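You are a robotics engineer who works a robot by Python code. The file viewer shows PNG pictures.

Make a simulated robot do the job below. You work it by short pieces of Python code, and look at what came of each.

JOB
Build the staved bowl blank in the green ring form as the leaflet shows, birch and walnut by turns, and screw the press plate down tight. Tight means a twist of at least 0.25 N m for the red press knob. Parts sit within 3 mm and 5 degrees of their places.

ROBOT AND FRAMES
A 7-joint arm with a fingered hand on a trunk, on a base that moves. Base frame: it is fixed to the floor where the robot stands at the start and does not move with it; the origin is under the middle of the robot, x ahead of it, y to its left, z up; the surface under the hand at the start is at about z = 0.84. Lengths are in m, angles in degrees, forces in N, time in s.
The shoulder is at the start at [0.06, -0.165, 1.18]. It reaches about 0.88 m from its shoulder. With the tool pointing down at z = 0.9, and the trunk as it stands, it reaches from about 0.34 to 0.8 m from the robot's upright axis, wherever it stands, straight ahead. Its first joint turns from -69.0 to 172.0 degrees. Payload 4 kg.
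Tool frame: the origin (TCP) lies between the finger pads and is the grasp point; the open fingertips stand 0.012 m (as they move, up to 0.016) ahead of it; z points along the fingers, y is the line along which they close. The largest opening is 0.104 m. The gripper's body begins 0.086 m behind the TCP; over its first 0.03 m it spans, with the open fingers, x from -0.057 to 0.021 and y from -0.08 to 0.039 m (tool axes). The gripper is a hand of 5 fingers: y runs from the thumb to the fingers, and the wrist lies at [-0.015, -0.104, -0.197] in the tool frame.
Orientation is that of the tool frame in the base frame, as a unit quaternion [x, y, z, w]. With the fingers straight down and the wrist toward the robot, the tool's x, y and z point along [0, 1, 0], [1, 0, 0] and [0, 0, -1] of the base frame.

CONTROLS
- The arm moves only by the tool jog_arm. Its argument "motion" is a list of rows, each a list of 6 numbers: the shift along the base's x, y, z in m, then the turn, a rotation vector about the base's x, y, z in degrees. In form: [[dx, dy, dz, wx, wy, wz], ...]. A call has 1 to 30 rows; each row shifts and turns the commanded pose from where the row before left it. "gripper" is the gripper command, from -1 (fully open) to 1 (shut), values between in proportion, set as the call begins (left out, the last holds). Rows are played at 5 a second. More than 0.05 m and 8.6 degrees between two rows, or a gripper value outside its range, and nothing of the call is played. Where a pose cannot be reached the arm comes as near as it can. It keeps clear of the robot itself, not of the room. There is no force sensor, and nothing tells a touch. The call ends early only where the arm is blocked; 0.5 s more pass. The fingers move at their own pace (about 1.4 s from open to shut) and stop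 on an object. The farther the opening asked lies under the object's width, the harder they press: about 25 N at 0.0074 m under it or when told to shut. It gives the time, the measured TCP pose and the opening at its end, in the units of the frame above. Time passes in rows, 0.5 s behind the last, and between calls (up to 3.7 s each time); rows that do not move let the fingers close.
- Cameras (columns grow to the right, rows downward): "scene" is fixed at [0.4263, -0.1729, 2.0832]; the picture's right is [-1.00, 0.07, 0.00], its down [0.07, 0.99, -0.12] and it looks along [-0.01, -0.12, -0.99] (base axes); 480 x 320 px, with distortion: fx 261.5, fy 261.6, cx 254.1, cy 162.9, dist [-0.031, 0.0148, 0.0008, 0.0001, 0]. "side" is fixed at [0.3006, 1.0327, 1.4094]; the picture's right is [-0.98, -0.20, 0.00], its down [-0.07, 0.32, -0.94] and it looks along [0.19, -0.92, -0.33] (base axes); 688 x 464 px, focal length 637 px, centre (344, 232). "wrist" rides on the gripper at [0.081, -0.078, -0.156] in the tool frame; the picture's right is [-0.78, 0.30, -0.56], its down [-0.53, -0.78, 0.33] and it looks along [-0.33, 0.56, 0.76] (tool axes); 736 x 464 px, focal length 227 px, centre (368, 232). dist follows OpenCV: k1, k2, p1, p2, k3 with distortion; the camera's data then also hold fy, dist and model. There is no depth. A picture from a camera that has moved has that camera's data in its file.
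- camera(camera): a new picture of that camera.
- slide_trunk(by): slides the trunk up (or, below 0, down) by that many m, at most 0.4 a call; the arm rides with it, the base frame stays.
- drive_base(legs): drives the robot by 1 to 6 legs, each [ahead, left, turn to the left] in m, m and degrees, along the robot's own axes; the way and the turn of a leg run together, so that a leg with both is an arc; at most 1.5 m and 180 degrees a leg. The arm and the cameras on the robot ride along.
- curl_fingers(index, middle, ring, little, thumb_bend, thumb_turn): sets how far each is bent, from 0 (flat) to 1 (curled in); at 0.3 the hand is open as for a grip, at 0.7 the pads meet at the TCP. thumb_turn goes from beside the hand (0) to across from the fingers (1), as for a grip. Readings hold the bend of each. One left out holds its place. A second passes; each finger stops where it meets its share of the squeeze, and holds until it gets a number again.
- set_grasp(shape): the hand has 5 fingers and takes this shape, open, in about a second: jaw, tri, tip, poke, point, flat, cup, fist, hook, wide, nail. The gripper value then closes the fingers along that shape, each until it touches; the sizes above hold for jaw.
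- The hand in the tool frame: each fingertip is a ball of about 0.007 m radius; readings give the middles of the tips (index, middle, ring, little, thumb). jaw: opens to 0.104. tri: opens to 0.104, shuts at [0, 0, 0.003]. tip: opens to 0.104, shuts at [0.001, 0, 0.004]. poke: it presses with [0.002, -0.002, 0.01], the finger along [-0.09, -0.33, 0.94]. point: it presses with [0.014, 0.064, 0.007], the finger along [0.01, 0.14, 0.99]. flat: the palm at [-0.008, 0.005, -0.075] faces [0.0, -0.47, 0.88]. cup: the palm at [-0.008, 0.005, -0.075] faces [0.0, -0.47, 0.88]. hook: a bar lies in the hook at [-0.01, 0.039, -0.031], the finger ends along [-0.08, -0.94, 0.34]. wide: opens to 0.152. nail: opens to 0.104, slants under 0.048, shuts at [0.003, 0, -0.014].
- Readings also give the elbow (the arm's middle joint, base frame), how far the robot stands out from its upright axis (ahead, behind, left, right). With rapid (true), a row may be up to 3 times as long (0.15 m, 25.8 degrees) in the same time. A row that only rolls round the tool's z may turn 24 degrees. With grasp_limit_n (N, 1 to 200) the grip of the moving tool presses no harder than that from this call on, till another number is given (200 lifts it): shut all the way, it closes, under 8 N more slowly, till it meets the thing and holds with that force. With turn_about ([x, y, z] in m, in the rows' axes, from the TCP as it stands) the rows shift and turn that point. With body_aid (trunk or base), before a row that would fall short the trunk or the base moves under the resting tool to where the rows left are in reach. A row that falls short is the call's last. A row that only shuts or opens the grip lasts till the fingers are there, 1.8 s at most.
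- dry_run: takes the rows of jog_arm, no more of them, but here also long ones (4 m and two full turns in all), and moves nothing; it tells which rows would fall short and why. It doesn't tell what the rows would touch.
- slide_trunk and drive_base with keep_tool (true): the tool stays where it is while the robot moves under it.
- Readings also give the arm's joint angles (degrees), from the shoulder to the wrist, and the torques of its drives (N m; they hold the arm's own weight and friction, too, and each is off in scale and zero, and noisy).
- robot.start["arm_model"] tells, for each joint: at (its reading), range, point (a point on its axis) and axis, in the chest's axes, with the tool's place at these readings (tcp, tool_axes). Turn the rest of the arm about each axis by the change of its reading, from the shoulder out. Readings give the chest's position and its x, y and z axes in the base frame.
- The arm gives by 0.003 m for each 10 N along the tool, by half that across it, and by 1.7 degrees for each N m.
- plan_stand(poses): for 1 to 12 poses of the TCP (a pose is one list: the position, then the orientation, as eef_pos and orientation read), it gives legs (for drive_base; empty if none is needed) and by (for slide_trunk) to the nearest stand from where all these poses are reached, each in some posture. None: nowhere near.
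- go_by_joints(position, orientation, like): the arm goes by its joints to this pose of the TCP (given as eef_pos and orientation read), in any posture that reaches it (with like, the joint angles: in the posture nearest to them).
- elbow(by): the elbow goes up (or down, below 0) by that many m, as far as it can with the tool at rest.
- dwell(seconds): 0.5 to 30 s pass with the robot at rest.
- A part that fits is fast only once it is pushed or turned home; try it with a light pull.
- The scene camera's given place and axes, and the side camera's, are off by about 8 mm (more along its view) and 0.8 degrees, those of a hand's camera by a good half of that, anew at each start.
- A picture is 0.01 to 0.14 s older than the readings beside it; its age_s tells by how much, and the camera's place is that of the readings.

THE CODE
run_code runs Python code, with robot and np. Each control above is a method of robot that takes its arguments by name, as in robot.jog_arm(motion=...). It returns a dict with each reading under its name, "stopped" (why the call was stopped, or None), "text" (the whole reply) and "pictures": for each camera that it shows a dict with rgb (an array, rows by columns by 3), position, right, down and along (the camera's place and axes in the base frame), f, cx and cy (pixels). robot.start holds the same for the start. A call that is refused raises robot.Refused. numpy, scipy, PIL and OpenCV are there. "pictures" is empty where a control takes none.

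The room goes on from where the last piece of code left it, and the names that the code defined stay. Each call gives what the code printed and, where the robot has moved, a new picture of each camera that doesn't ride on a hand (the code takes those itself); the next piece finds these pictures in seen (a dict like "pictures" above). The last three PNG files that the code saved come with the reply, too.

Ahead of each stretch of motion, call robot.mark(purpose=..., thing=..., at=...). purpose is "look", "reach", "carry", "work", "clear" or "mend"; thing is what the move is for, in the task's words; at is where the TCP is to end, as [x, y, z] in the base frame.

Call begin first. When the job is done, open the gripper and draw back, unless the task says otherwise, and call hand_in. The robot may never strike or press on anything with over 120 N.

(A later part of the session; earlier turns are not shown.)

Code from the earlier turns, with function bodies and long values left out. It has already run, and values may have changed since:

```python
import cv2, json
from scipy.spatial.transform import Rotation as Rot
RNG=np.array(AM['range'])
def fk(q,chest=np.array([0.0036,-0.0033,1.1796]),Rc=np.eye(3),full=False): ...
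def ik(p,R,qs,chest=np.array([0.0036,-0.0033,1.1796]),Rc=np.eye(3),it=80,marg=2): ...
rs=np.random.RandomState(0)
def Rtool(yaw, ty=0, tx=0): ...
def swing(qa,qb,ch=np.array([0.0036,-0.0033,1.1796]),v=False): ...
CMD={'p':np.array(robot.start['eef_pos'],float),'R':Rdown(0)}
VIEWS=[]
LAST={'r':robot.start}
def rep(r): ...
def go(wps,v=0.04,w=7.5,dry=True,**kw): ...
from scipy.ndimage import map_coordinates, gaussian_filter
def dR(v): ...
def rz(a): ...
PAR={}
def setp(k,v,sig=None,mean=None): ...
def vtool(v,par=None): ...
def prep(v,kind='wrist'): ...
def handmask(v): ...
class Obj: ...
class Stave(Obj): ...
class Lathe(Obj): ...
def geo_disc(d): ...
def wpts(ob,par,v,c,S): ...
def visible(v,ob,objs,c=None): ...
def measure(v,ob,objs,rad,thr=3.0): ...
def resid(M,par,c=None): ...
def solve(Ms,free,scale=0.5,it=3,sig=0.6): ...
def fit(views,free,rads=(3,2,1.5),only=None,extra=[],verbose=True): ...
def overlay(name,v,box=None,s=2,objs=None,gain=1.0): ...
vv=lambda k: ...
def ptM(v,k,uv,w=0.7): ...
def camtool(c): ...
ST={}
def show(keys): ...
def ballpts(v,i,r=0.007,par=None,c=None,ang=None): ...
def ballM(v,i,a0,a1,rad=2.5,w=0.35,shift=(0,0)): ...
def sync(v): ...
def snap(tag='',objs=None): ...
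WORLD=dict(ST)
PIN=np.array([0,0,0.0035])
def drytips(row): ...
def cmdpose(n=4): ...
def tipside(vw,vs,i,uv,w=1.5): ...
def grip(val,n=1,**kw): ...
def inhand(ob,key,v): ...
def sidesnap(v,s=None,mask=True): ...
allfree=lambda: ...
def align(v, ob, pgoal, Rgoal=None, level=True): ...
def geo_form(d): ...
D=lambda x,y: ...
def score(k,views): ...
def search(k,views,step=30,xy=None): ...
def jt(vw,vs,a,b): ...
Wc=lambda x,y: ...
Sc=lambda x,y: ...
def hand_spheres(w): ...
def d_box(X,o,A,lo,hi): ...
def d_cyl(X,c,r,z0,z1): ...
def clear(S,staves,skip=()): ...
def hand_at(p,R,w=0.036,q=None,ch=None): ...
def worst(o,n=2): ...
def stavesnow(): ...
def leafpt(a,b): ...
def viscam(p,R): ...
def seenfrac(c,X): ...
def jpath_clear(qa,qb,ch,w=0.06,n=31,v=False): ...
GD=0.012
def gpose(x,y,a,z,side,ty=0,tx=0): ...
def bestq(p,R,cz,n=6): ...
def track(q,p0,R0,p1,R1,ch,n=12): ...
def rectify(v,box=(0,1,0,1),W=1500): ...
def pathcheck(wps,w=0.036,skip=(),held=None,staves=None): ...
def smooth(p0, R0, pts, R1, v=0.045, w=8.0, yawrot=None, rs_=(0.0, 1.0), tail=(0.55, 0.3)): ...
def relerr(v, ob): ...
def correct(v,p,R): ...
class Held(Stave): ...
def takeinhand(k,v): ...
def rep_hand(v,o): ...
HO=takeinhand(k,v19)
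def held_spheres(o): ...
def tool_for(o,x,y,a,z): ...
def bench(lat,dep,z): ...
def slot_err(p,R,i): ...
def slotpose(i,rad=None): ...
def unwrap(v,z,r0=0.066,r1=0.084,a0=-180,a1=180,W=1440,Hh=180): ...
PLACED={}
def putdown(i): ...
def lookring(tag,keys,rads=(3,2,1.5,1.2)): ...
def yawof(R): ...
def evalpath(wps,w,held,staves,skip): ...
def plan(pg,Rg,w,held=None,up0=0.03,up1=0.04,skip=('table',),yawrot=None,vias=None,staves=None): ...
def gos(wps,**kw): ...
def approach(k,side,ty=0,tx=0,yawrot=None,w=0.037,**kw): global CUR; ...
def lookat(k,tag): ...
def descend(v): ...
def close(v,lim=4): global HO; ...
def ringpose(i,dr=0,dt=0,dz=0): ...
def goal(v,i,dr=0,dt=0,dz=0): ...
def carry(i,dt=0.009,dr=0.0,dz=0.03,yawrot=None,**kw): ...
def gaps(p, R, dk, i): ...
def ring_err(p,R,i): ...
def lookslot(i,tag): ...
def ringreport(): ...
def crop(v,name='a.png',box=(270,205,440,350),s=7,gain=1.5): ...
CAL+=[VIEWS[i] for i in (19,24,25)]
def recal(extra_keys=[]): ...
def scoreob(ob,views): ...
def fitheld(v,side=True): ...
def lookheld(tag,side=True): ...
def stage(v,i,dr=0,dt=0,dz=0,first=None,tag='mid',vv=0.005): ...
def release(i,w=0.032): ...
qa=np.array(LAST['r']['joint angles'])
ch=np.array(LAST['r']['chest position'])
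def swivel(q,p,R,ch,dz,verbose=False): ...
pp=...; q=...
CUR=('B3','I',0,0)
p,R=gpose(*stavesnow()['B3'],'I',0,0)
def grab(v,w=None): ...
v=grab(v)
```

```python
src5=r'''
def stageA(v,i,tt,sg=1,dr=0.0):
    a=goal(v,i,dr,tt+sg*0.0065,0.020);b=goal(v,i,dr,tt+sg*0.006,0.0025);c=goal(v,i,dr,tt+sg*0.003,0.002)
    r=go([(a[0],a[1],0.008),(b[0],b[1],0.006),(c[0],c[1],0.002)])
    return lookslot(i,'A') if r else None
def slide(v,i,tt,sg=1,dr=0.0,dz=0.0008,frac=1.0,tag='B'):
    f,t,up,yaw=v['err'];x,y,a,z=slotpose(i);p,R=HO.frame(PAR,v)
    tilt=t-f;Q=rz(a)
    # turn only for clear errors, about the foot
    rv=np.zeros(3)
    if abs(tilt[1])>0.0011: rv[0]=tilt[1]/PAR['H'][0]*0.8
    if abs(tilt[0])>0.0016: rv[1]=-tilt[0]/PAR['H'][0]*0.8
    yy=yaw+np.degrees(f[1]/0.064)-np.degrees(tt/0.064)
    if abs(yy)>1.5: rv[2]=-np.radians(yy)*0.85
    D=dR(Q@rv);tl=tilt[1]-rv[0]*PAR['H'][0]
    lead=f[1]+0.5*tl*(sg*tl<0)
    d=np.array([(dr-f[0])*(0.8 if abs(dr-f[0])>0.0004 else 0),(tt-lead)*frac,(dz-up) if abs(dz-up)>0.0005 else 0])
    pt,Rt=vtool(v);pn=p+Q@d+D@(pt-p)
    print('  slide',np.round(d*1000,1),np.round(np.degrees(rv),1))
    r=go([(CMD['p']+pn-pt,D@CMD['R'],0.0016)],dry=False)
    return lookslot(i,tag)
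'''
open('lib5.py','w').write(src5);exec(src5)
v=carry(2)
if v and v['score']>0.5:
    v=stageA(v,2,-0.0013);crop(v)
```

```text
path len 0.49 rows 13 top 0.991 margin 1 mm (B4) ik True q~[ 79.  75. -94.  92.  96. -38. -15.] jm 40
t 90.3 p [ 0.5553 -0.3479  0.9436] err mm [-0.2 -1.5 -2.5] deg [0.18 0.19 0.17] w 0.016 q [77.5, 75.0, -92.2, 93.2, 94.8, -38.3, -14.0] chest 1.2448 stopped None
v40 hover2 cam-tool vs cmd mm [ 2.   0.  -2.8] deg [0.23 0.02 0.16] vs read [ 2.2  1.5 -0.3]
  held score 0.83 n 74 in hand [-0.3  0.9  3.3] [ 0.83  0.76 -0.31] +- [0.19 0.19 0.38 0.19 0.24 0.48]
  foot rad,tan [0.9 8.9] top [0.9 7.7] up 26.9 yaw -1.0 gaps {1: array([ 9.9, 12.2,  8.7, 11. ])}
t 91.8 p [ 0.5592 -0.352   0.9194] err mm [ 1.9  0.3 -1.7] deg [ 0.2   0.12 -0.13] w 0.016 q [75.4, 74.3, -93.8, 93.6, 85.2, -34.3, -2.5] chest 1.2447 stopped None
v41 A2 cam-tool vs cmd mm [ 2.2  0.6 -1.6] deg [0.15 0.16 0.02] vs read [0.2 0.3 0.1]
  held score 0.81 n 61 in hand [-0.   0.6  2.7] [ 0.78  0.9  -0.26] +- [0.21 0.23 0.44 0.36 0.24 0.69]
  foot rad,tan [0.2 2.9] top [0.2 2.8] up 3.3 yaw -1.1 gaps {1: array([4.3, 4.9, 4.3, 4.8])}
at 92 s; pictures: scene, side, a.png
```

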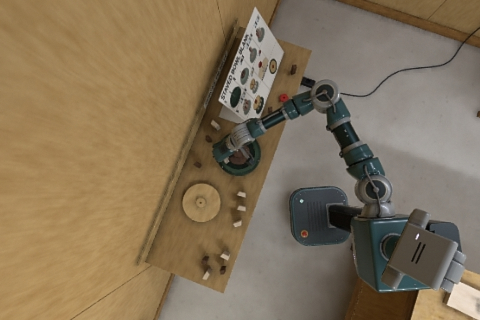

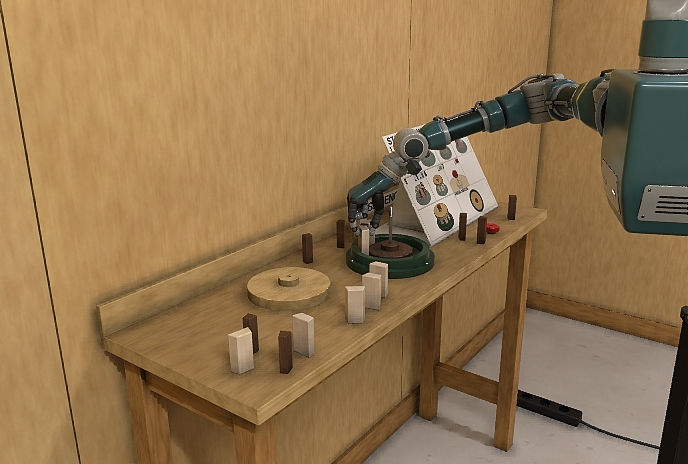

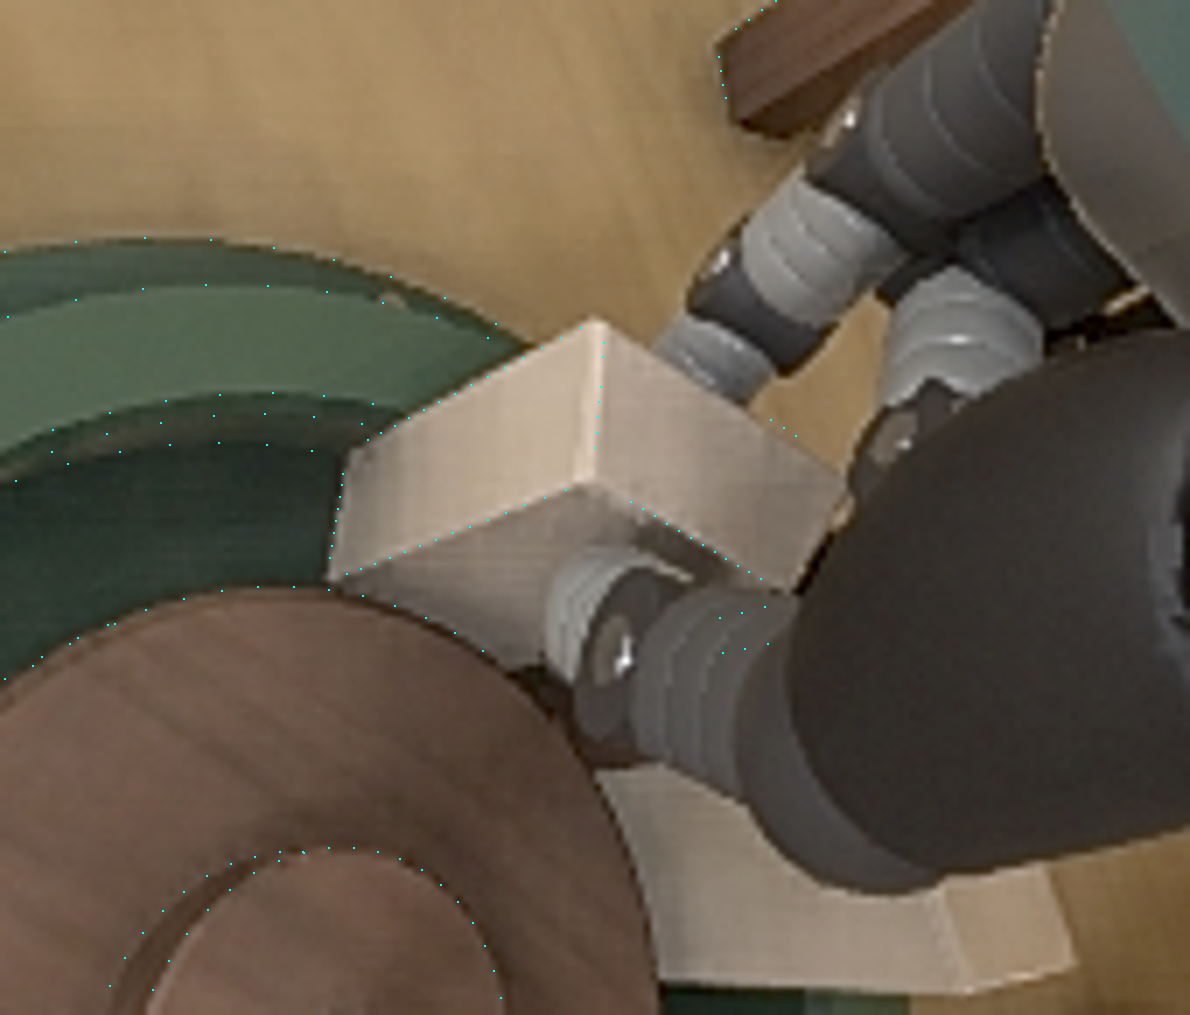

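```python
_handmask0=handmask
REST=[(409,203),(425,190),(440,185),(462,187),(506,217),(510,216),(596,264),(618,291),(660,287),(690,294),(736,300),(736,464),(531,464),(528,424),(500,402),(470,362)]
PCL=[(458,318),(440,324),(397,334),(387,331),(377,321),(364,315),(353,310),(348,299),(347,292),(350,285),(356,282),(364,283),(370,288),(383,289),(388,281),(391,270),(396,262),(396,250),(379,263),(364,256),(368,246),(376,236),(386,225),(393,213)]
PMD=[(460,320),(410,343),(396,348),(378,338),(358,332),(348,327),(342,315),(343,307),(346,300),(356,297),(364,303),(381,303),(388,288),(388,268),(396,258),(396,243),(382,253),(372,260),(364,253),(372,237),(388,220),(398,206)]
def handmask(v):
    if v['w']>0.043: return _handmask0(v)
    m=np.zeros((464,736),np.uint8);ti,tt=v['tips'][0][1],-v['tips'][4][1]
    if v['w']<0.035: cv2.fillPoly(m,[np.array(PCL+REST,np.int32)],1)
    if v['w']>0.021 or tt>0.0165: 
        s=np.clip((0.026-tt)/0.0115,0,1);Pm=np.array(PMD,float);Pm[1:11]+=np.array([4,-15])*s
        if v['w']<=0.021: Pm=np.r_[Pm[:15],PCL[16:]]
        cv2.fillPoly(m,[np.r_[Pm,REST].astype(np.int32)],1)
    return cv2.dilate(m,cv2.getStructuringElement(cv2.MORPH_ELLIPSE,(7,7)))
v['mask']=handmask(v)
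for j in (0,1): setp('s%d'%j,PAR['s%d'%j],[0.0007,0.0007,0.02])
VIEWS[40]['mask']=handmask(VIEWS[40]);VIEWS[34]['mask']=handmask(VIEWS[34]);VIEWS[33]['mask']=handmask(VIEWS[33])
st=[o for o in v['objs'] if o is not HO]
fit([VIEWS[33],VIEWS[34],VIEWS[40],v],['s0','s1','v33','v34','v40','v41'],rads=(2,1.5,1.2),only=st);ringreport()
v=slide(v,2,-0.0011);crop(v,box=(270,205,470,390),s=6)
```

```text
n 3138 med 0.177
  slot 0 [-0.4 -1.4] yaw 0.8 gap to prev None
  slot 1 [-1.2 -1.2] yaw -0.8 gap to prev [0.9 0. ]
  slide [-0.  -4.  -2.5] [ 0.   0.  -2.1]
t 92.6 p [ 0.5593 -0.3557  0.9188] err mm [0.6 0.3 0.1] deg [0.29 0.2  0.33] w 0.016 q [75.3, 74.3, -93.9, 93.6, 83.4, -34.1, 0.5] chest 1.2447 stopped None
v42 B2 cam-tool vs cmd mm [-0.   1.5 -1.2] deg [0.16 0.22 0.22] vs read [-0.6  1.2 -1.4]
  held score 0.85 n 57 in hand [-0.   0.6  2.7] [ 0.83  0.91 -0.26] +- [0.21 0.24 0.45 0.36 0.23 0.72]
  foot rad,tan [0.  0.3] top [0.1 0. ] up 2.0 yaw -0.7 gaps {1: array([1.8, 1.8, 1.5, 1.6])}
at 93 s; pictures: scene, side, a.png
```

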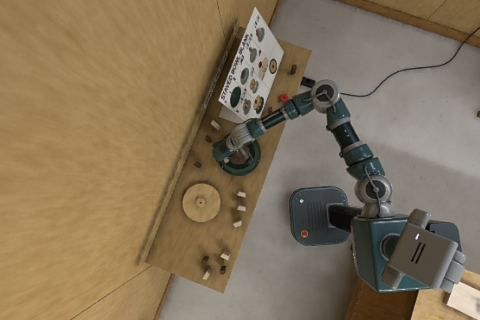

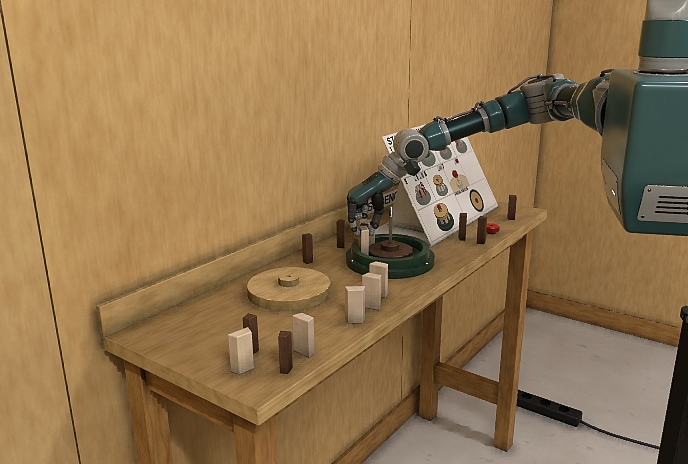

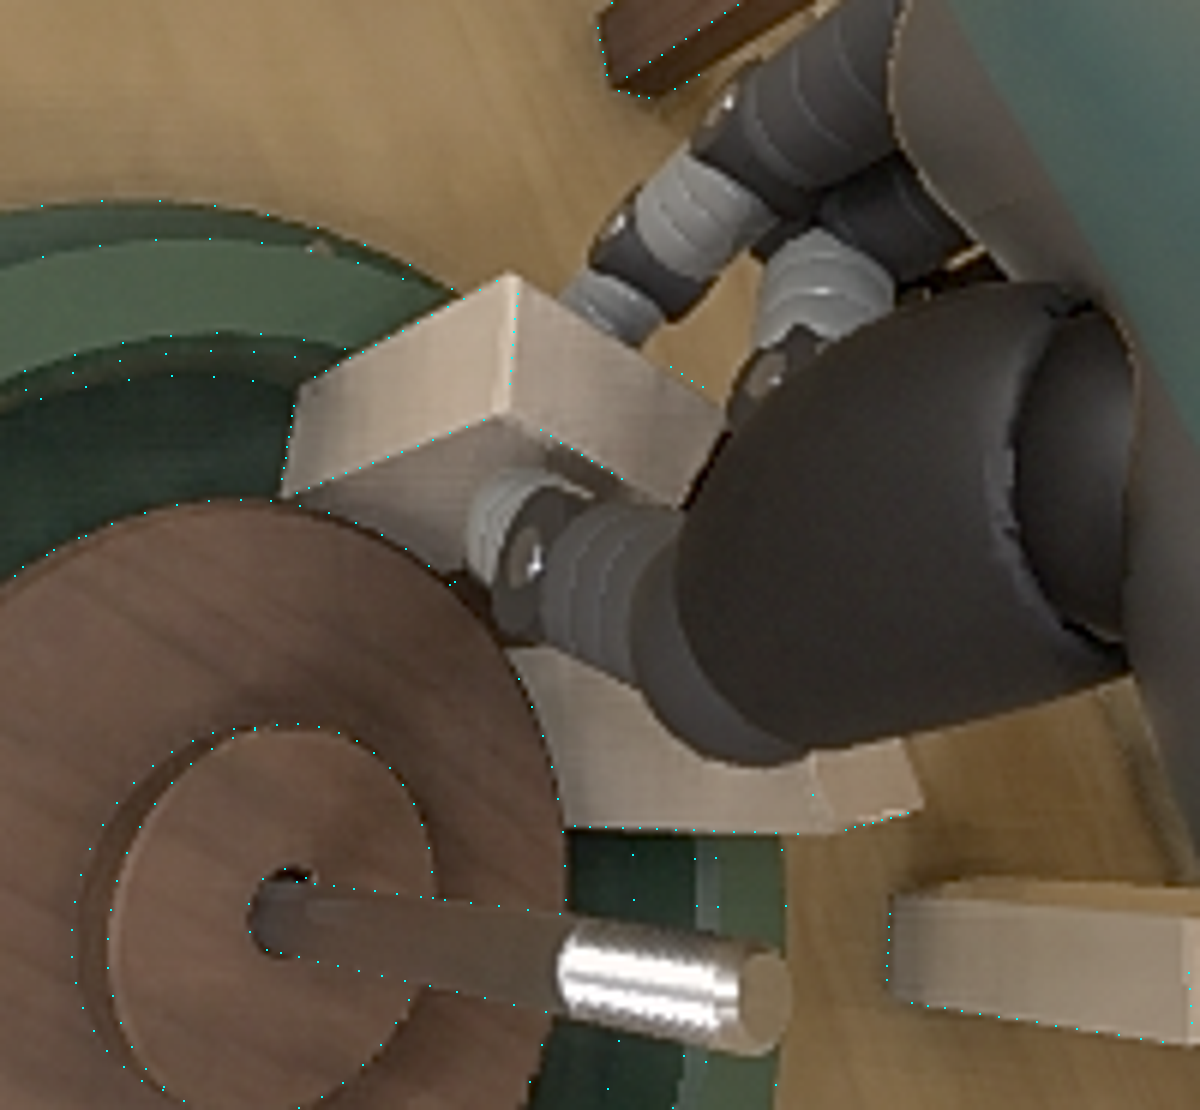

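```python
v=slide(v,2,-0.0011,tag='C')
f,t,up,yaw=v['err']
if abs(f[1]+0.0011)<0.0006 and up<0.002:
    v=release(2);ringreport()
crop(v,box=(270,205,470,390),s=6)
```

```text
slide [-0.  -1.3 -1.2] [0. 0. 0.]
t 93.2 p [ 0.5598 -0.3564  0.9188] err mm [0.6 0.8 1.3] deg [0.23 0.11 0.17] w 0.016 q [75.2, 74.3, -93.9, 93.3, 83.7, -34.0, 0.1] chest 1.2448 stopped None
v43 C2 cam-tool vs cmd mm [1.7 1.1 0.4] deg [0.14 0.09 0.23] vs read [ 1.   0.4 -0.9]
  held score 0.85 n 57 in hand [0.  0.8 2.5] [ 0.97  1.71 -0.08] +- [0.22 0.25 0.46 0.35 0.24 0.72]
  foot rad,tan [-0.2 -0.8] top [ 0.1 -2. ] up 1.4 yaw 0.0 gaps {1: array([ 0.7,  0.7, -0.4, -0.5])}
t 94.8 p [ 0.5588 -0.3579  0.9176] err mm [-0.4 -0.7  0.1] deg [0.13 0.17 0.17] w 0.032 q [75.1, 74.2, -93.9, 93.2, 83.8, -34.0, -0.1] chest 1.2447 stopped None
[0.0, 0.0231, 0.0048] [-0.0002, -0.0244, 0.0028]
v44 open2 cam-tool vs cmd mm [ 2.   0.8 -1.2] deg [0.22 0.23 0.2 ] vs read [ 2.3  1.5 -1.3]
 slot 1 foot(rad,tan,up) [-1.2 -1.1  0. ] yaw -1.8 +- [1.   1.   1.15] n 0 med None
 slot 2 foot(rad,tan,up) [ 0. -1.  0.] yaw -0.4 +- [0.23 0.14 0.75] n 53 med 0.22
  slot 0 [-0.4 -1.4] yaw 0.8 gap to prev None
  slot 1 [-1.2 -1.2] yaw -0.8 gap to prev [0.9 0. ]
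  slot 2 [ 0. -1.] yaw 0.6 gap to prev [0.5 0.5]
at 95 s; pictures: scene, side, a.png
```

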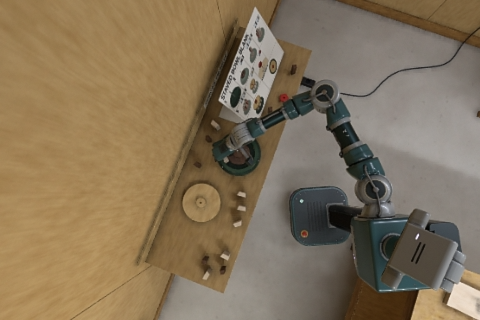

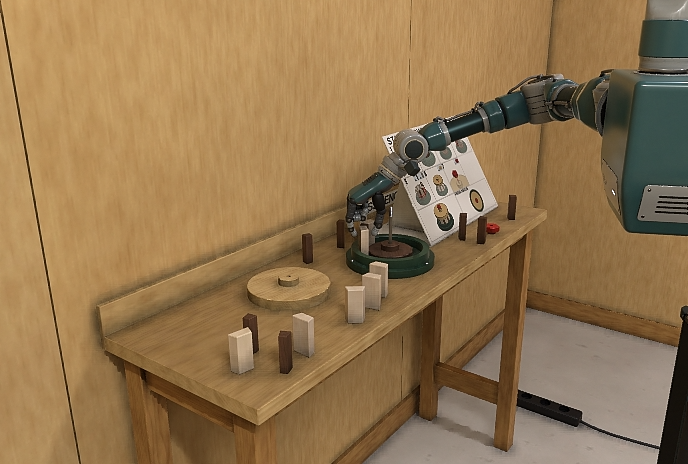

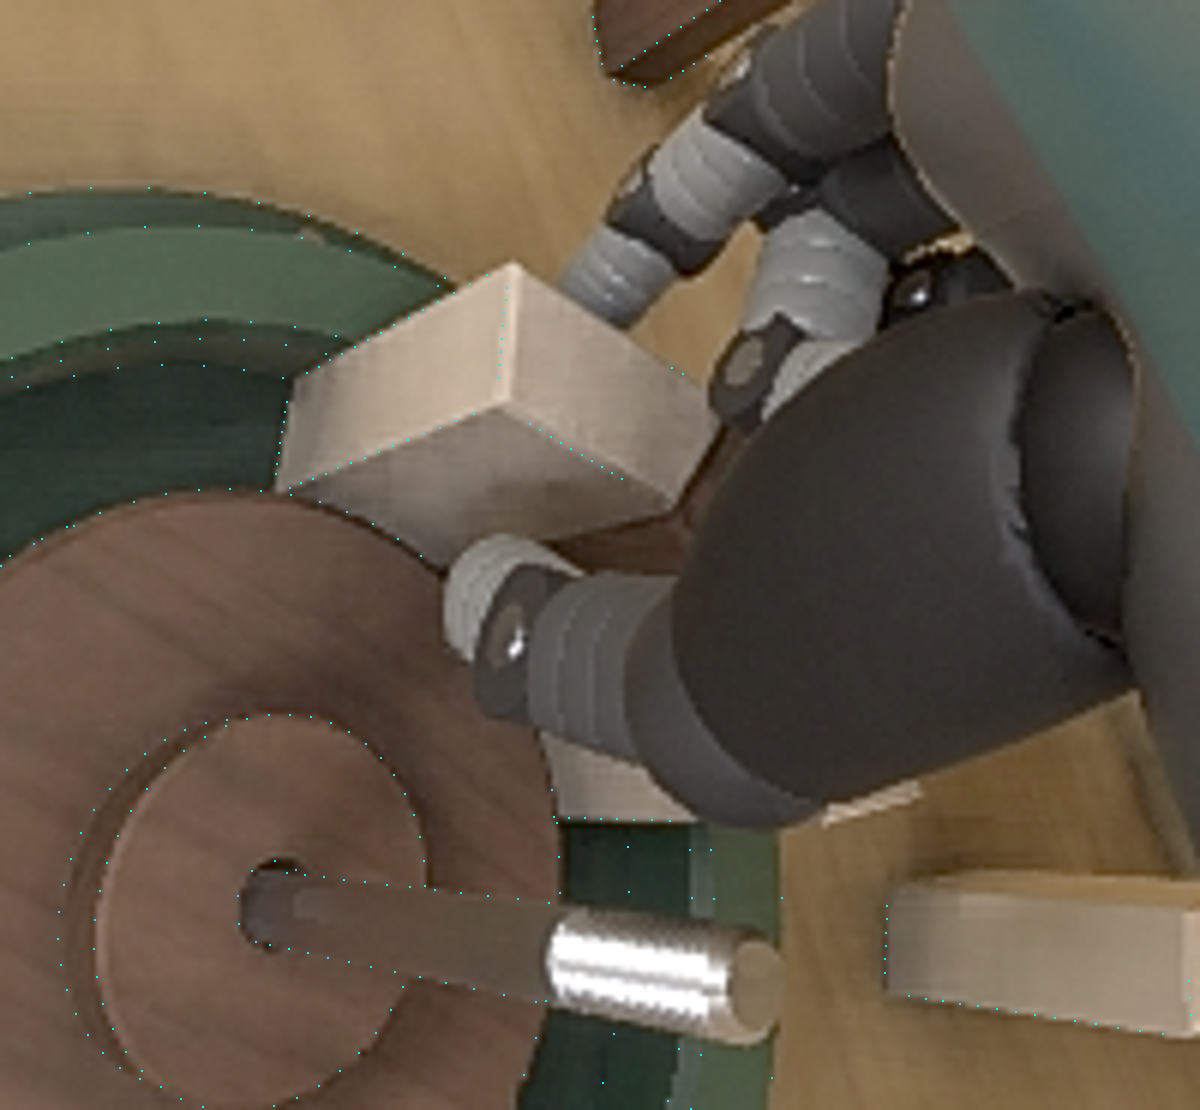

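```python
XOFF=[0.0]
def gpose(x,y,a,z,side,ty=0,tx=0):
    R=Rtool(np.degrees(a)+(0 if side=='I' else 180),ty,tx);return np.array([x,y,z+PAR['H'][0]-GD])-R@(PIN+[XOFF[0],0,0]),R
def relerr(v,ob):
    p,R=ob.frame(PAR,v);pt,Rt=vtool(v);g=p+R@[0,0,PAR['H'][0]-GD];return Rt.T@(g-pt)-PIN-[XOFF[0],0,0],Rt.T@R
def takeinhand(k,v):
    g,Rr=relerr(v,ST[k]);g=g+PIN+[XOFF[0],0,0];g[1]=0.0002
    setp(k+'.h',np.r_[g,0,0,0],[0.0006,0.0006,0.0007]+[np.radians(3)]*3);WORLD.pop(k,None);return Held(k,Rr)
def descend(v):
    k,side,ty,tx=CUR;p,R=gpose(*stavesnow()[k],side,ty,tx);pn,Rn=correct(v,p,R)
    pn=p+(pn-p)*np.array([0.7,0.7,0.3]);Rn=dR(0.5*Rot.from_matrix(Rn@R.T).as_rotvec())@R
    r=go([(pn+[0,0,0.016],Rn,0.013),(pn+[0,0,0.003],Rn,0.007),(pn,Rn,0.004)])
    if r is None: return None
    v=lookat(k,'at');e,Rr=relerr(v,ST[k]);print('  centring mm',np.round(e*1000,1))
    if v['score']>0.45 and (abs(e[0])>(0.0022 if k[0]=='B' else 0.0014) or abs(e[1])>0.0016 or abs(e[2])>0.0025):
        p,R=gpose(*stavesnow()[k],side,ty,tx);pn,Rn=correct(v,p,R);go([(pn,None,0.004)])
        v=lookat(k,'at');e,Rr=relerr(v,ST[k]);print('  centring mm',np.round(e*1000,1))
    return v
XOFF[0]=-0.001
v=approach('W3','I',-10)
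v=grab(v)
if v: crop(v,box=(290,220,430,340),s=8)
```

```text
path len 0.23 rows 7 top 0.975 margin 8 mm (rod) ik True q~[ 76.  50. -85.  58. 106. -47. -51.] jm 50
t 96.7 p [ 0.6887 -0.3347  0.9381] err mm [-0.6 -2.1 -0.5] deg [ 0.21  0.11 -0.04] w 0.0363 q [77.4, 50.9, -87.5, 59.0, 107.4, -45.8, -50.0] chest 1.2452 stopped None
v45 hoverW3 cam-tool vs cmd mm [ 1.3 -1.3 -1.2] deg [ 0.18  0.16 -0.07] vs read [ 1.9  0.9 -0.7]
  W3 score 0.87 80 shift [-0.1 -0.  -0.1]
t 98.5 p [ 0.6909 -0.3313  0.8992] err mm [ 1.5  0.3 -0.1] deg [-0.12 -0.04 -0.04] w 0.0363 q [73.1, 48.9, -86.3, 56.4, 107.3, -42.6, -52.5] chest 1.2451 stopped None
v46 atW3 cam-tool vs cmd mm [1.6 1.8 0.5] deg [-0.08 -0.04  0.01] vs read [0.1 1.5 0.6]
  W3 score 0.86 85 shift [-0.  -0.1 -0. ]
  centring mm [-0.4 -2.4 -0.2]
t 99.2 p [ 0.6874 -0.3348  0.9005] err mm [-0.5 -1.2  0.9] deg [-0.22  0.   -0.05] w 0.0363 q [73.0, 49.4, -86.2, 56.8, 107.3, -42.6, -52.7] chest 1.2451 stopped None
v47 atW3 cam-tool vs cmd mm [ 2.4 -0.7 -0.7] deg [-0.12 -0.    0.04] vs read [ 2.9  0.5 -1.6]
  W3 score 0.88 84 shift [-0.1  0.   0.1]
  centring mm [-0.4  0.2 -0.1]
t 100.7 p [ 0.6873 -0.3351  0.9003] err mm [-0.6 -1.5  0.7] deg [-0.22  0.   -0.05] w 0.0138 q [72.9, 49.4, -86.2, 56.8, 107.4, -42.6, -52.7] chest 1.2451 stopped None
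[-0.0004, 0.0145, 0.0034] [-0.0001, -0.0143, 0.0033]
v48 gripW3 cam-tool vs cmd mm [ 2.3 -0.8 -0.8] deg [-0.1   0.01  0.03] vs read [ 2.9  0.7 -1.5]
  held score 0.92 n 60 in hand [-1.3 -0.   3.5] [-0.22  0.43  0.06] +- [0.3  0.33 0.53 0.37 0.28 0.88]
at 101 s; pictures: scene, side, a.png
```

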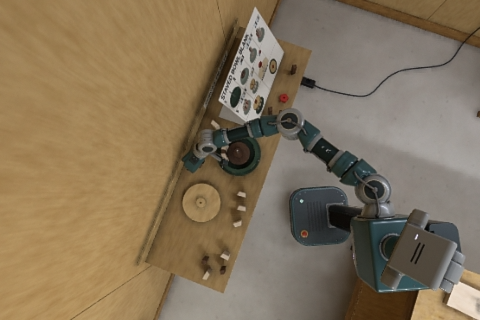

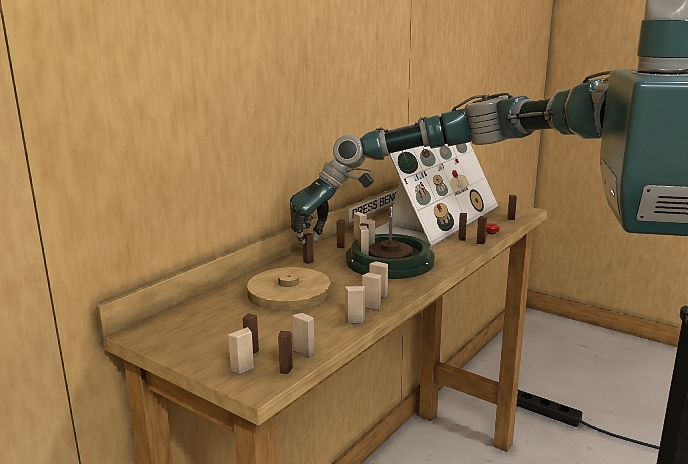

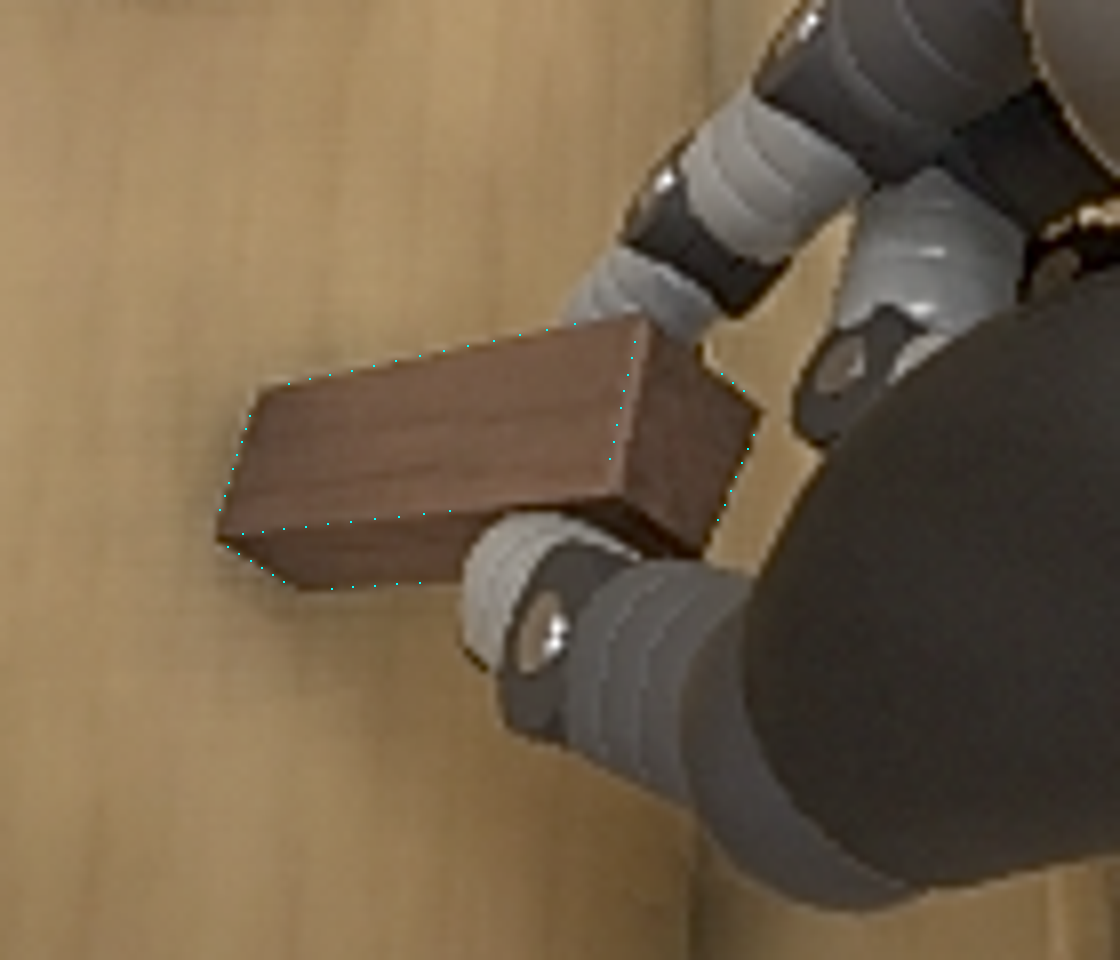

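```python
def bias():
    L=[vtool(x)[0]-x['cmd'][0] for x in VIEWS[36:] if x['tag'][:1] in 'ABC' or x['tag'].startswith('at')]
    w=0.88**np.arange(len(L))[::-1];return (np.array(L)*w[:,None]).sum(0)/w.sum()
print(bias()*1000,[ (x['tag'],np.round((vtool(x)[0]-x['cmd'][0])*1000,1).tolist()) for x in VIEWS[36:]])
def descend(v):
    k,side,ty,tx=CUR;p,R=gpose(*stavesnow()[k],side,ty,tx);pn,Rn=correct(v,p,R)
    pn=p+0.3*(pn-p)-0.7*bias();Rn=dR(0.3*Rot.from_matrix(Rn@R.T).as_rotvec())@R
    r=go([(pn+[0,0,0.016],Rn,0.013),(pn+[0,0,0.003],Rn,0.007),(pn,Rn,0.004)])
    if r is None: return None
    v=lookat(k,'at');e,Rr=relerr(v,ST[k]);print('  centring mm',np.round(e*1000,1))
    if v['score']>0.45 and (abs(e[0])>(0.0022 if k[0]=='B' else 0.0014) or abs(e[1])>0.0018 or abs(e[2])>0.0025):
        p,R=gpose(*stavesnow()[k],side,ty,tx);pn,Rn=correct(v,p,R);go([(pn,None,0.004)])
        v=lookat(k,'at');e,Rr=relerr(v,ST[k]);print('  centring mm',np.round(e*1000,1))
    return v
def stageA(v,i,tt,sg=1,dr=0.0):
    o=0.5*((vtool(v)[0]-v['cmd'][0])-bias())
    a=goal(v,i,dr,tt+sg*0.006,0.021);b=goal(v,i,dr,tt+sg*0.0055,0.0035);c=goal(v,i,dr,tt+sg*0.0025,0.003)
    r=go([(a[0]+o,a[1],0.008),(b[0]+o,b[1],0.006),(c[0]+o,c[1],0.002)])
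    return lookslot(i,'A') if r else None
def target(i,tt,sg=1):
    # wanted place along the ring: tt, but no more than 0.3 mm into the neighbour
    j=(i-sg)%16
    if j not in PLACED: return tt
    x,y,a,z=ringpose(i,0,tt);g=gaps(np.array([x,y,z]),rz(a),HO.dk,i)[j][:2].mean()/1000
    return tt+sg*max(0,0.00015-g)
def settle(v,i,tt,sg=1,n=3):
    for it in range(n+1):
        f,t,up,yaw=v['err'];e=sg*(f[1]-tt)
        if v['score']<0.5: print('STOP: poor fit');return v,False
        if e<0.00055 and up<0.0028 and abs(f[0])<0.0016 and abs(yaw)<3: return v,True
        if it==n or up>0.0075: break
        v=slide(v,i,tt if e>0 else f[1],sg,dz=0.0018,frac=1.0,tag='BCC'[it])
    print('STOP: not settled');return v,False
def place(i,tt,sg=1,**kw):
    v=carry(i,dt=sg*0.009,**kw)
    if v is None or v['score']<0.5: print('STOP at hover');return v,False
    tt=target(i,tt,sg);print('  target %.1f'%(tt*1000))
    v=stageA(v,i,tt,sg)
    if v is None: return v,False
    v,ok=settle(v,i,tt,sg)
    if ok: v=release(i);ringreport()
    crop(v,box=(250,205,470,400),s=5.5);return v,ok
v,ok=place(3,-0.0012)
```

```text
[ 0.6326  1.2604 -1.2106] [('hoverB3', [1.9, 0.8, 1.2]), ('atB3', [-0.1, 1.0, -1.0]), ('atB3', [-0.0, 1.2, -1.3]), ('gripB3', [0.5, 1.1, -0.9]), ('hover2', [0.8, -0.0, -3.0]), ('A2', [0.9, 1.0, -2.4]), ('B2', [0.6, 2.1, -1.2]), ('C2', [0.5, 1.4, -0.8]), ('open2', [0.8, 0.8, -1.6]), ('hoverW3', [-0.2, -1.4, -2.4]), ('atW3', [1.2, 1.0, -1.0]), ('atW3', [0.8, 1.1, -1.2]), ('gripW3', [1.2, 0.2, -1.6])]
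 path len 0.32 rows 9 top 0.995 margin 1 mm (B3) ik True q~[ 77.  75. -92.  97. 100. -40. -41.] jm 40
t 102.9 p [ 0.5394 -0.324   0.9458] err mm [-0.2  0.4 -0.2] deg [-0.04  0.   -0.01] w 0.0128 q [75.1, 75.5, -89.1, 97.6, 97.9, -41.0, -39.5] chest 1.2458 stopped None
v49 hover3 cam-tool vs cmd mm [ 0.5  0.9 -2.3] deg [ 0.02  0.12 -0.03] vs read [ 0.7  0.5 -2. ]
  held score 0.87 n 60 in hand [-1.4 -0.2  3.6] [0.08 0.27 0.69] +- [0.21 0.25 0.37 0.4  0.27 0.82]
  foot rad,tan [0.6 9.6] top [0.9 9.7] up 28.4 yaw -1.2 gaps {2: array([10.3, 12.3, 10.5, 12.5])}
  target -1.2
t 104.6 p [ 0.5448 -0.3307  0.9223] err mm [-0.4 -0.2  1.8] deg [0.2  0.12 0.  ] w 0.0128 q [78.7, 74.6, -96.8, 96.9, 93.6, -35.3, -30.9] chest 1.2409 stopped None
v50 A3 cam-tool vs cmd mm [-0.5  1.5 -0.7] deg [ 0.18  0.11 -0.06] vs read [-0.1  1.7 -2.5]
  held score 0.71 n 52 in hand [-2.1  0.3  2.7] [ 0.79  1.18 -0.21] +- [0.22 0.26 0.41 0.53 0.29 1.05]
  foot rad,tan [-0.9  2.3] top [-0.   1.1] up 4.2 yaw -0.0 gaps {2: array([3.6, 3.9, 2.5, 2.8])}
  slide [ 0.7 -3.4 -2.4] [-0.8  0.  -2.7]
t 105.6 p [ 0.5472 -0.3308  0.9193] err mm [-0.3  1.1  1.2] deg [ 0.19 -0.16  0.12] w 0.0128 q [78.7, 74.5, -97.3, 97.7, 88.0, -34.2, -24.4] chest 1.2409 stopped None
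v51 B3 cam-tool vs cmd mm [1.6 0.8 0.1] deg [-0.08 -0.02  0.16] vs read [ 1.9 -0.2 -1.1]
  held score 0.78 n 47 in hand [-2.5  0.2  2.6] [ 1.23  1.92 -2.48] +- [0.22 0.24 0.41 0.55 0.32 1.15]
  foot rad,tan [-0.5 -1.3] top [ 1.5 -2.1] up 2.1 yaw 2.7 gaps {2: array([ 0.1,  0.3, -0.5, -0.3])}
t 107.3 p [ 0.5473 -0.3307  0.9194] err mm [-0.2  1.2  1.3] deg [ 0.19 -0.16  0.12] w 0.03 q [78.7, 74.5, -97.3, 97.7, 88.0, -34.2, -24.5] chest 1.2409 stopped None
[0.0005, 0.0244, 0.0054] [0.0001, -0.0239, 0.003]
v52 open3 cam-tool vs cmd mm [1.7 0.9 0.1] deg [-0.08 -0.02  0.19] vs read [ 2.  -0.3 -1.3]
 slot 2 foot(rad,tan,up) [ 0.6 -1.1  0. ] yaw -0.7 +- [0.52 0.27 1.02] n 11 med 0.12
 slot 3 foot(rad,tan,up) [ 0.4 -1.9  0. ] yaw 0.9 +- [0.22 0.12 0.95] n 54 med 0.15
  slot 0 [-0.4 -1.4] yaw 0.8 gap to prev None
  slot 1 [-1.2 -1.2] yaw -0.8 gap to prev [0.9 0. ]
  slot 2 [ 0.7 -1.1] yaw 0.4 gap to prev [0.6 0.5]
  slot 3 [ 0.4 -1.9] yaw 2.6 gap to prev [-0.1  0. ]
at 107 s; pictures: scene, side, a.png
```

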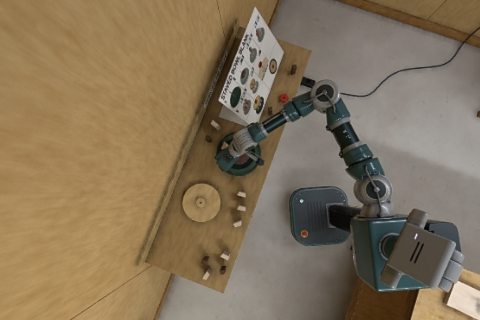

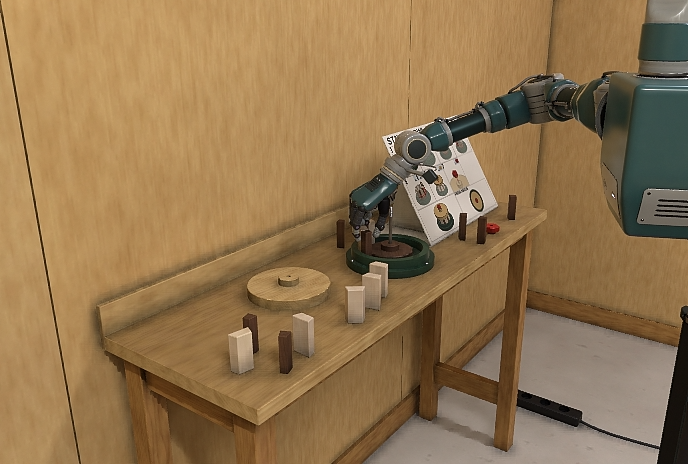

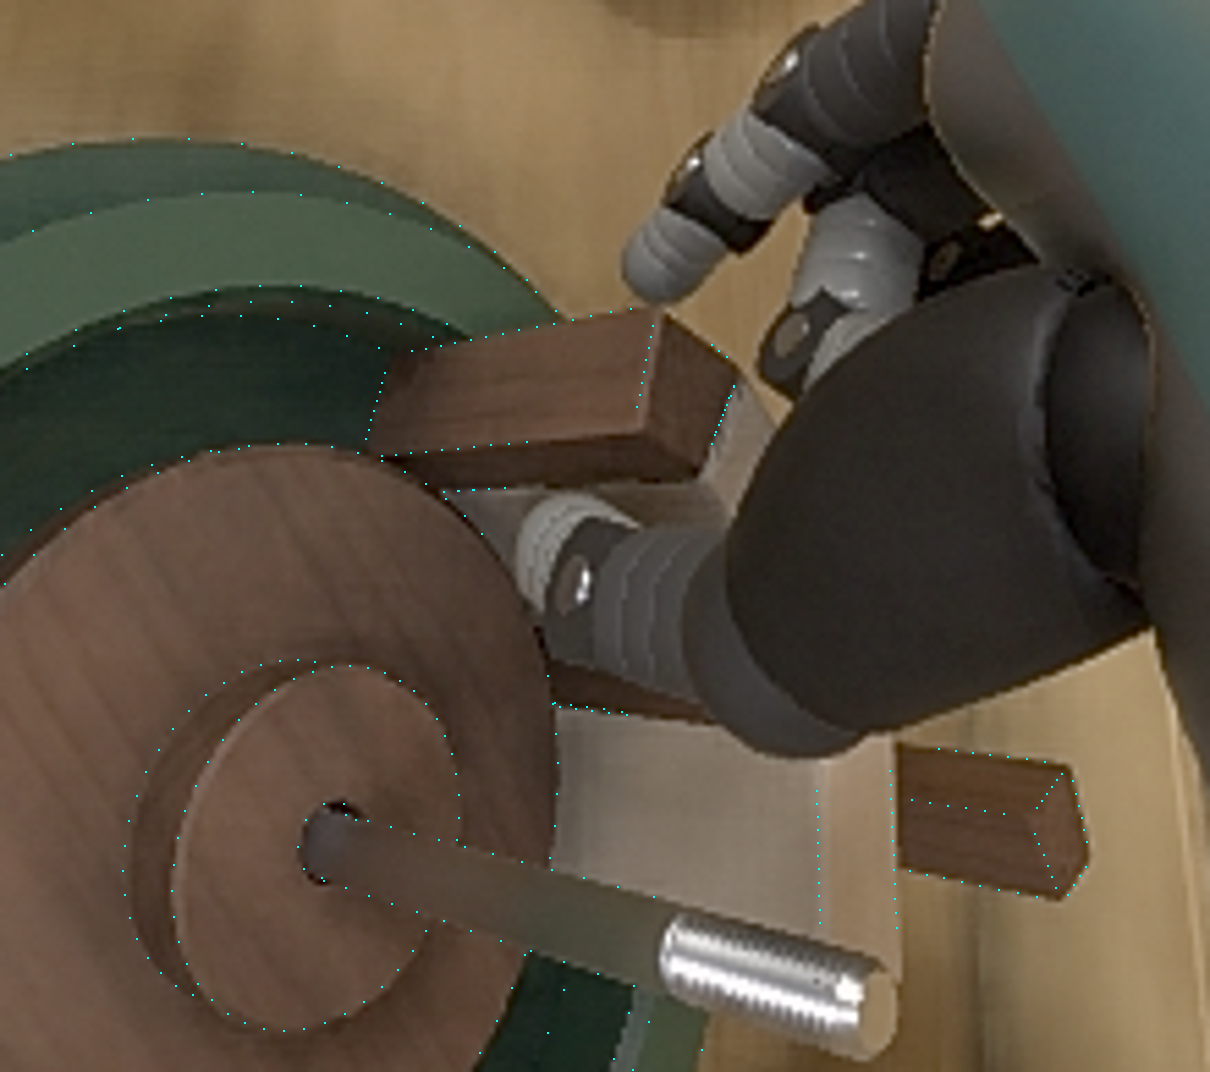

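```python
XOFF[0]=0.0
v=approach('B2','I',0)
v=grab(v)
if v: crop(v,box=(290,220,430,340),s=7)
```

```text
path len 0.50 rows 13 top 0.975 margin 11 mm (W3) ik True q~[ 81.  24. -95.  84.  82. -44.   2.] jm 40
t 111.2 p [0.585  0.0765 0.9404] err mm [ 0.1 -0.9  1.5] deg [ 0.14  0.08 -0.06] w 0.0327 q [80.5, 24.7, -93.8, 85.3, 80.2, -44.5, 2.7] chest 1.2432 stopped None
v53 hoverB2 cam-tool vs cmd mm [-0.5 -1.   0.9] deg [0.09 0.01 0.01] vs read [-0.6 -0.2 -0.7]
  B2 score 0.87 81 shift [-0.1 -0.2  0.3]
t 112.7 p [0.5856 0.0775 0.8998] err mm [0.9 1.  0.4] deg [0.18 0.08 0.05] w 0.0327 q [76.4, 23.4, -94.5, 82.1, 78.6, -41.5, 0.3] chest 1.2432 stopped None
v54 atB2 cam-tool vs cmd mm [2.1 0.6 0.6] deg [0.15 0.02 0.1 ] vs read [ 1.2 -0.3  0.2]
  B2 score 0.88 62 shift [-0.1 -0.1  0.3]
  centring mm [ 0.2 -1.3  0.5]
t 114.0 p [0.5857 0.0774 0.9002] err mm [1.  0.9 0.8] deg [0.18 0.08 0.05] w 0.0121 q [76.4, 23.4, -94.4, 82.1, 78.6, -41.5, 0.3] chest 1.2432 stopped None
[0.0009, 0.012, 0.0037] [-0.0004, -0.0174, 0.0025]
v55 gripB2 cam-tool vs cmd mm [2.3 0.5 0.9] deg [0.15 0.01 0.1 ] vs read [ 1.2 -0.4  0.1]
  held score 0.88 n 69 in hand [ 0.1 -2.7  4. ] [-1.81 -0.01 -1.49] +- [0.27 0.32 0.58 0.23 0.27 0.55]
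at 114 s; pictures: scene, side, a.png
```

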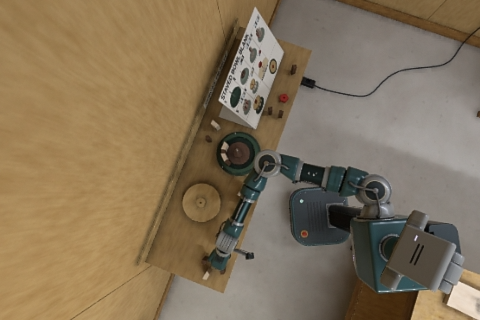

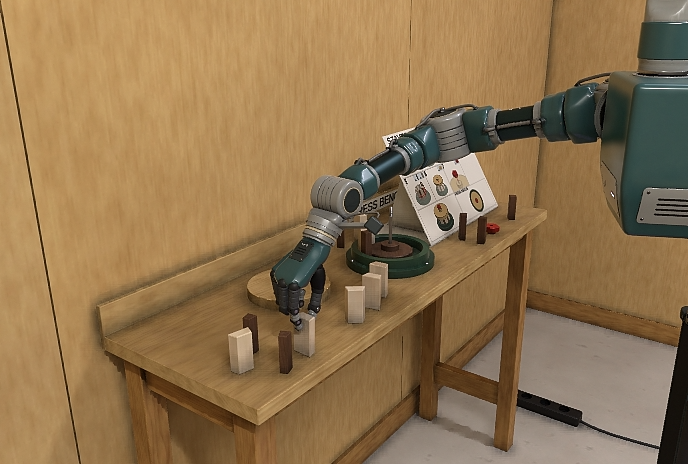

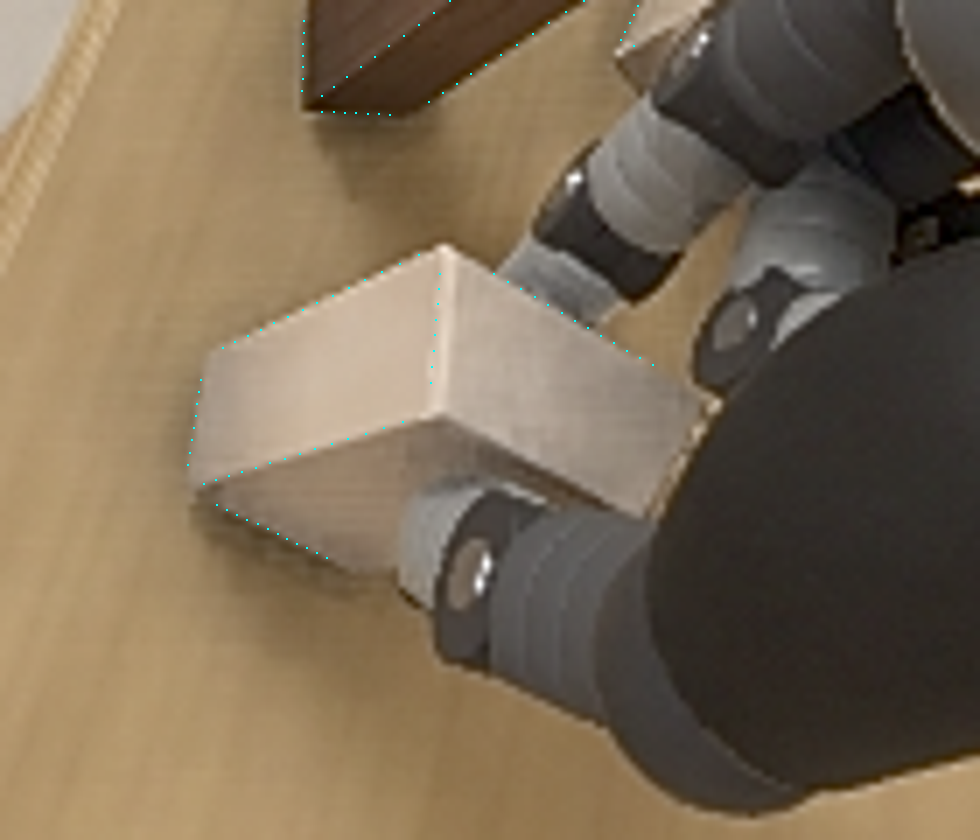

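```python
src6=r'''
def _samples(s,par,o,pxm):
    V=s.verts(par);N,D=s.planes(par);S=[];T=[]
    f=(N@o-D)/np.linalg.norm(o-V.mean(0))
    for k,(a,b,f1,f2) in enumerate(s.E):
        if max(f[f1],f[f2])<0.0: continue
        w=[f[j]*pxm*0.017 for j in (f1,f2) if f[j]>0]
        if min(w)<2.0 and min(w)>0.5: continue
        if max(w)<2.0: continue
        inner=float(len(w)==2 and min(w)>3.5 and pxm>600)
        L=np.linalg.norm(V[a]-V[b]);n=int(np.clip(L*pxm/2.2,2,14))
        for t in np.linspace(0.13,0.87,n) if k<8 else np.linspace(0.08,0.94,n): S.append((k,t,inner));T.append((V[b]-V[a])/L)
    return np.array(S).reshape(-1,3),np.array(T).reshape(-1,3)
Stave.samples=_samples
def measure(v,ob,objs,rad,thr=3.0):
    r=visible(v,ob,objs)
    if r is None or len(r[0])==0: return None
    S,u,t=r;n=np.c_[-t[:,1],t[:,0]]
    ks=np.arange(-rad-3,rad+3.01,0.25);prof=0
    for a in (-1,0,1):
        q=u[:,None,:]+n[:,None,:]*ks[None,:,None]+a*t[:,None,:]-0.5
        prof=prof+np.stack([map_coordinates(v['img'][...,ch],[q[...,1],q[...,0]],order=1,mode='nearest') for ch in range(3)],-1)/3
    prof=gaussian_filter(prof,(0,1.5,0))
    g=np.linalg.norm(np.gradient(prof,0.25,axis=1),axis=2)/1.732;wi=np.ones(len(u))
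    if S.shape[1]>2 and S[:,2].any():
        m=S[:,2]>0;g[m]=gaussian_filter(np.sqrt(g[m]),(0,4.0),mode='nearest')**2*1.5;wi[m]=0.8
    pk=np.zeros_like(g,bool);pk[:,1:-1]=(g[:,1:-1]>g[:,:-2])&(g[:,1:-1]>=g[:,2:]);pk[:,np.abs(ks)>rad]=False
    sc=np.where(pk,np.sqrt(g)*np.exp(-0.5*(ks/(0.8*rad))**2),0);i=np.clip(sc.argmax(1),1,len(ks)-2);j=np.arange(len(u))
    a,b,c_=g[j,i-1],g[j,i],g[j,i+1];off=ks[i]+0.25*0.5*(a-c_)/(a-2*b+c_-1e-9)
    ok=(sc.max(1)>0)&(b>thr)
    if ok.sum()==0: return None
    return dict(v=v,ob=ob,S=S[ok],m=(u+n*off[:,None])[ok],n=n[ok],w=np.minimum(1,b[ok]/12)**0.5*wi[ok]*v.get('wt',1.0))
'''
open('lib6.py','w').write(src6);exec(src6)
CAL=[x for x in CAL if x['id'] not in('v24','v25')]+[VIEWS[i] for i in (26,35,36,37,45,46,53,54)]
for x in CAL+[VIEWS[25]]: x['skip']=['s0','s1','s2','s3']
CAL.append(VIEWS[25])
for k in ST: setp(k,PAR[k],[0.005,0.005,0.2])
recal();show(['he','zt','H','B.d','W.d','form','form.d','disc3'])
fitheld(v,False);crop(v,'b.png',box=(290,220,430,340),s=7)
```

```text
n 12334 med 0.152
he [-2.36  3.95  3.8  -0.1   0.02  0.3 ] +- [0.29 0.31 0.5  0.03 0.03 0.05]
zt [839.72] +- [0.56]
H [68.18] +- [0.08]
B.d [38.59 28.39 17.94] +- [0.07 0.07 0.04]
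W.d [19.26 14.08 18.55] +- [0.07 0.08 0.05]
form [ 500.69 -376.2    -0.01] +- [0.31 0.3  1.15]
form.d [ 17.42 104.8   16.88  91.78  77.32  37.03   3.99 135.86  75.3    2.95] +- [0.13 0.08 0.15 0.07 0.06 0.1  0.05 3.   0.06 0.1 ]
disc3 [ 500.93 -375.57   -0.  ] +- [0.31 0.3  0.17]
  held score 0.77 n 73 in hand [ 0.4 -2.5  4. ] [-1.77  0.02 -1.28] +- [0.33 0.32 0.59 0.23 0.38 0.61]
at 114 s; pictures: b.png
```

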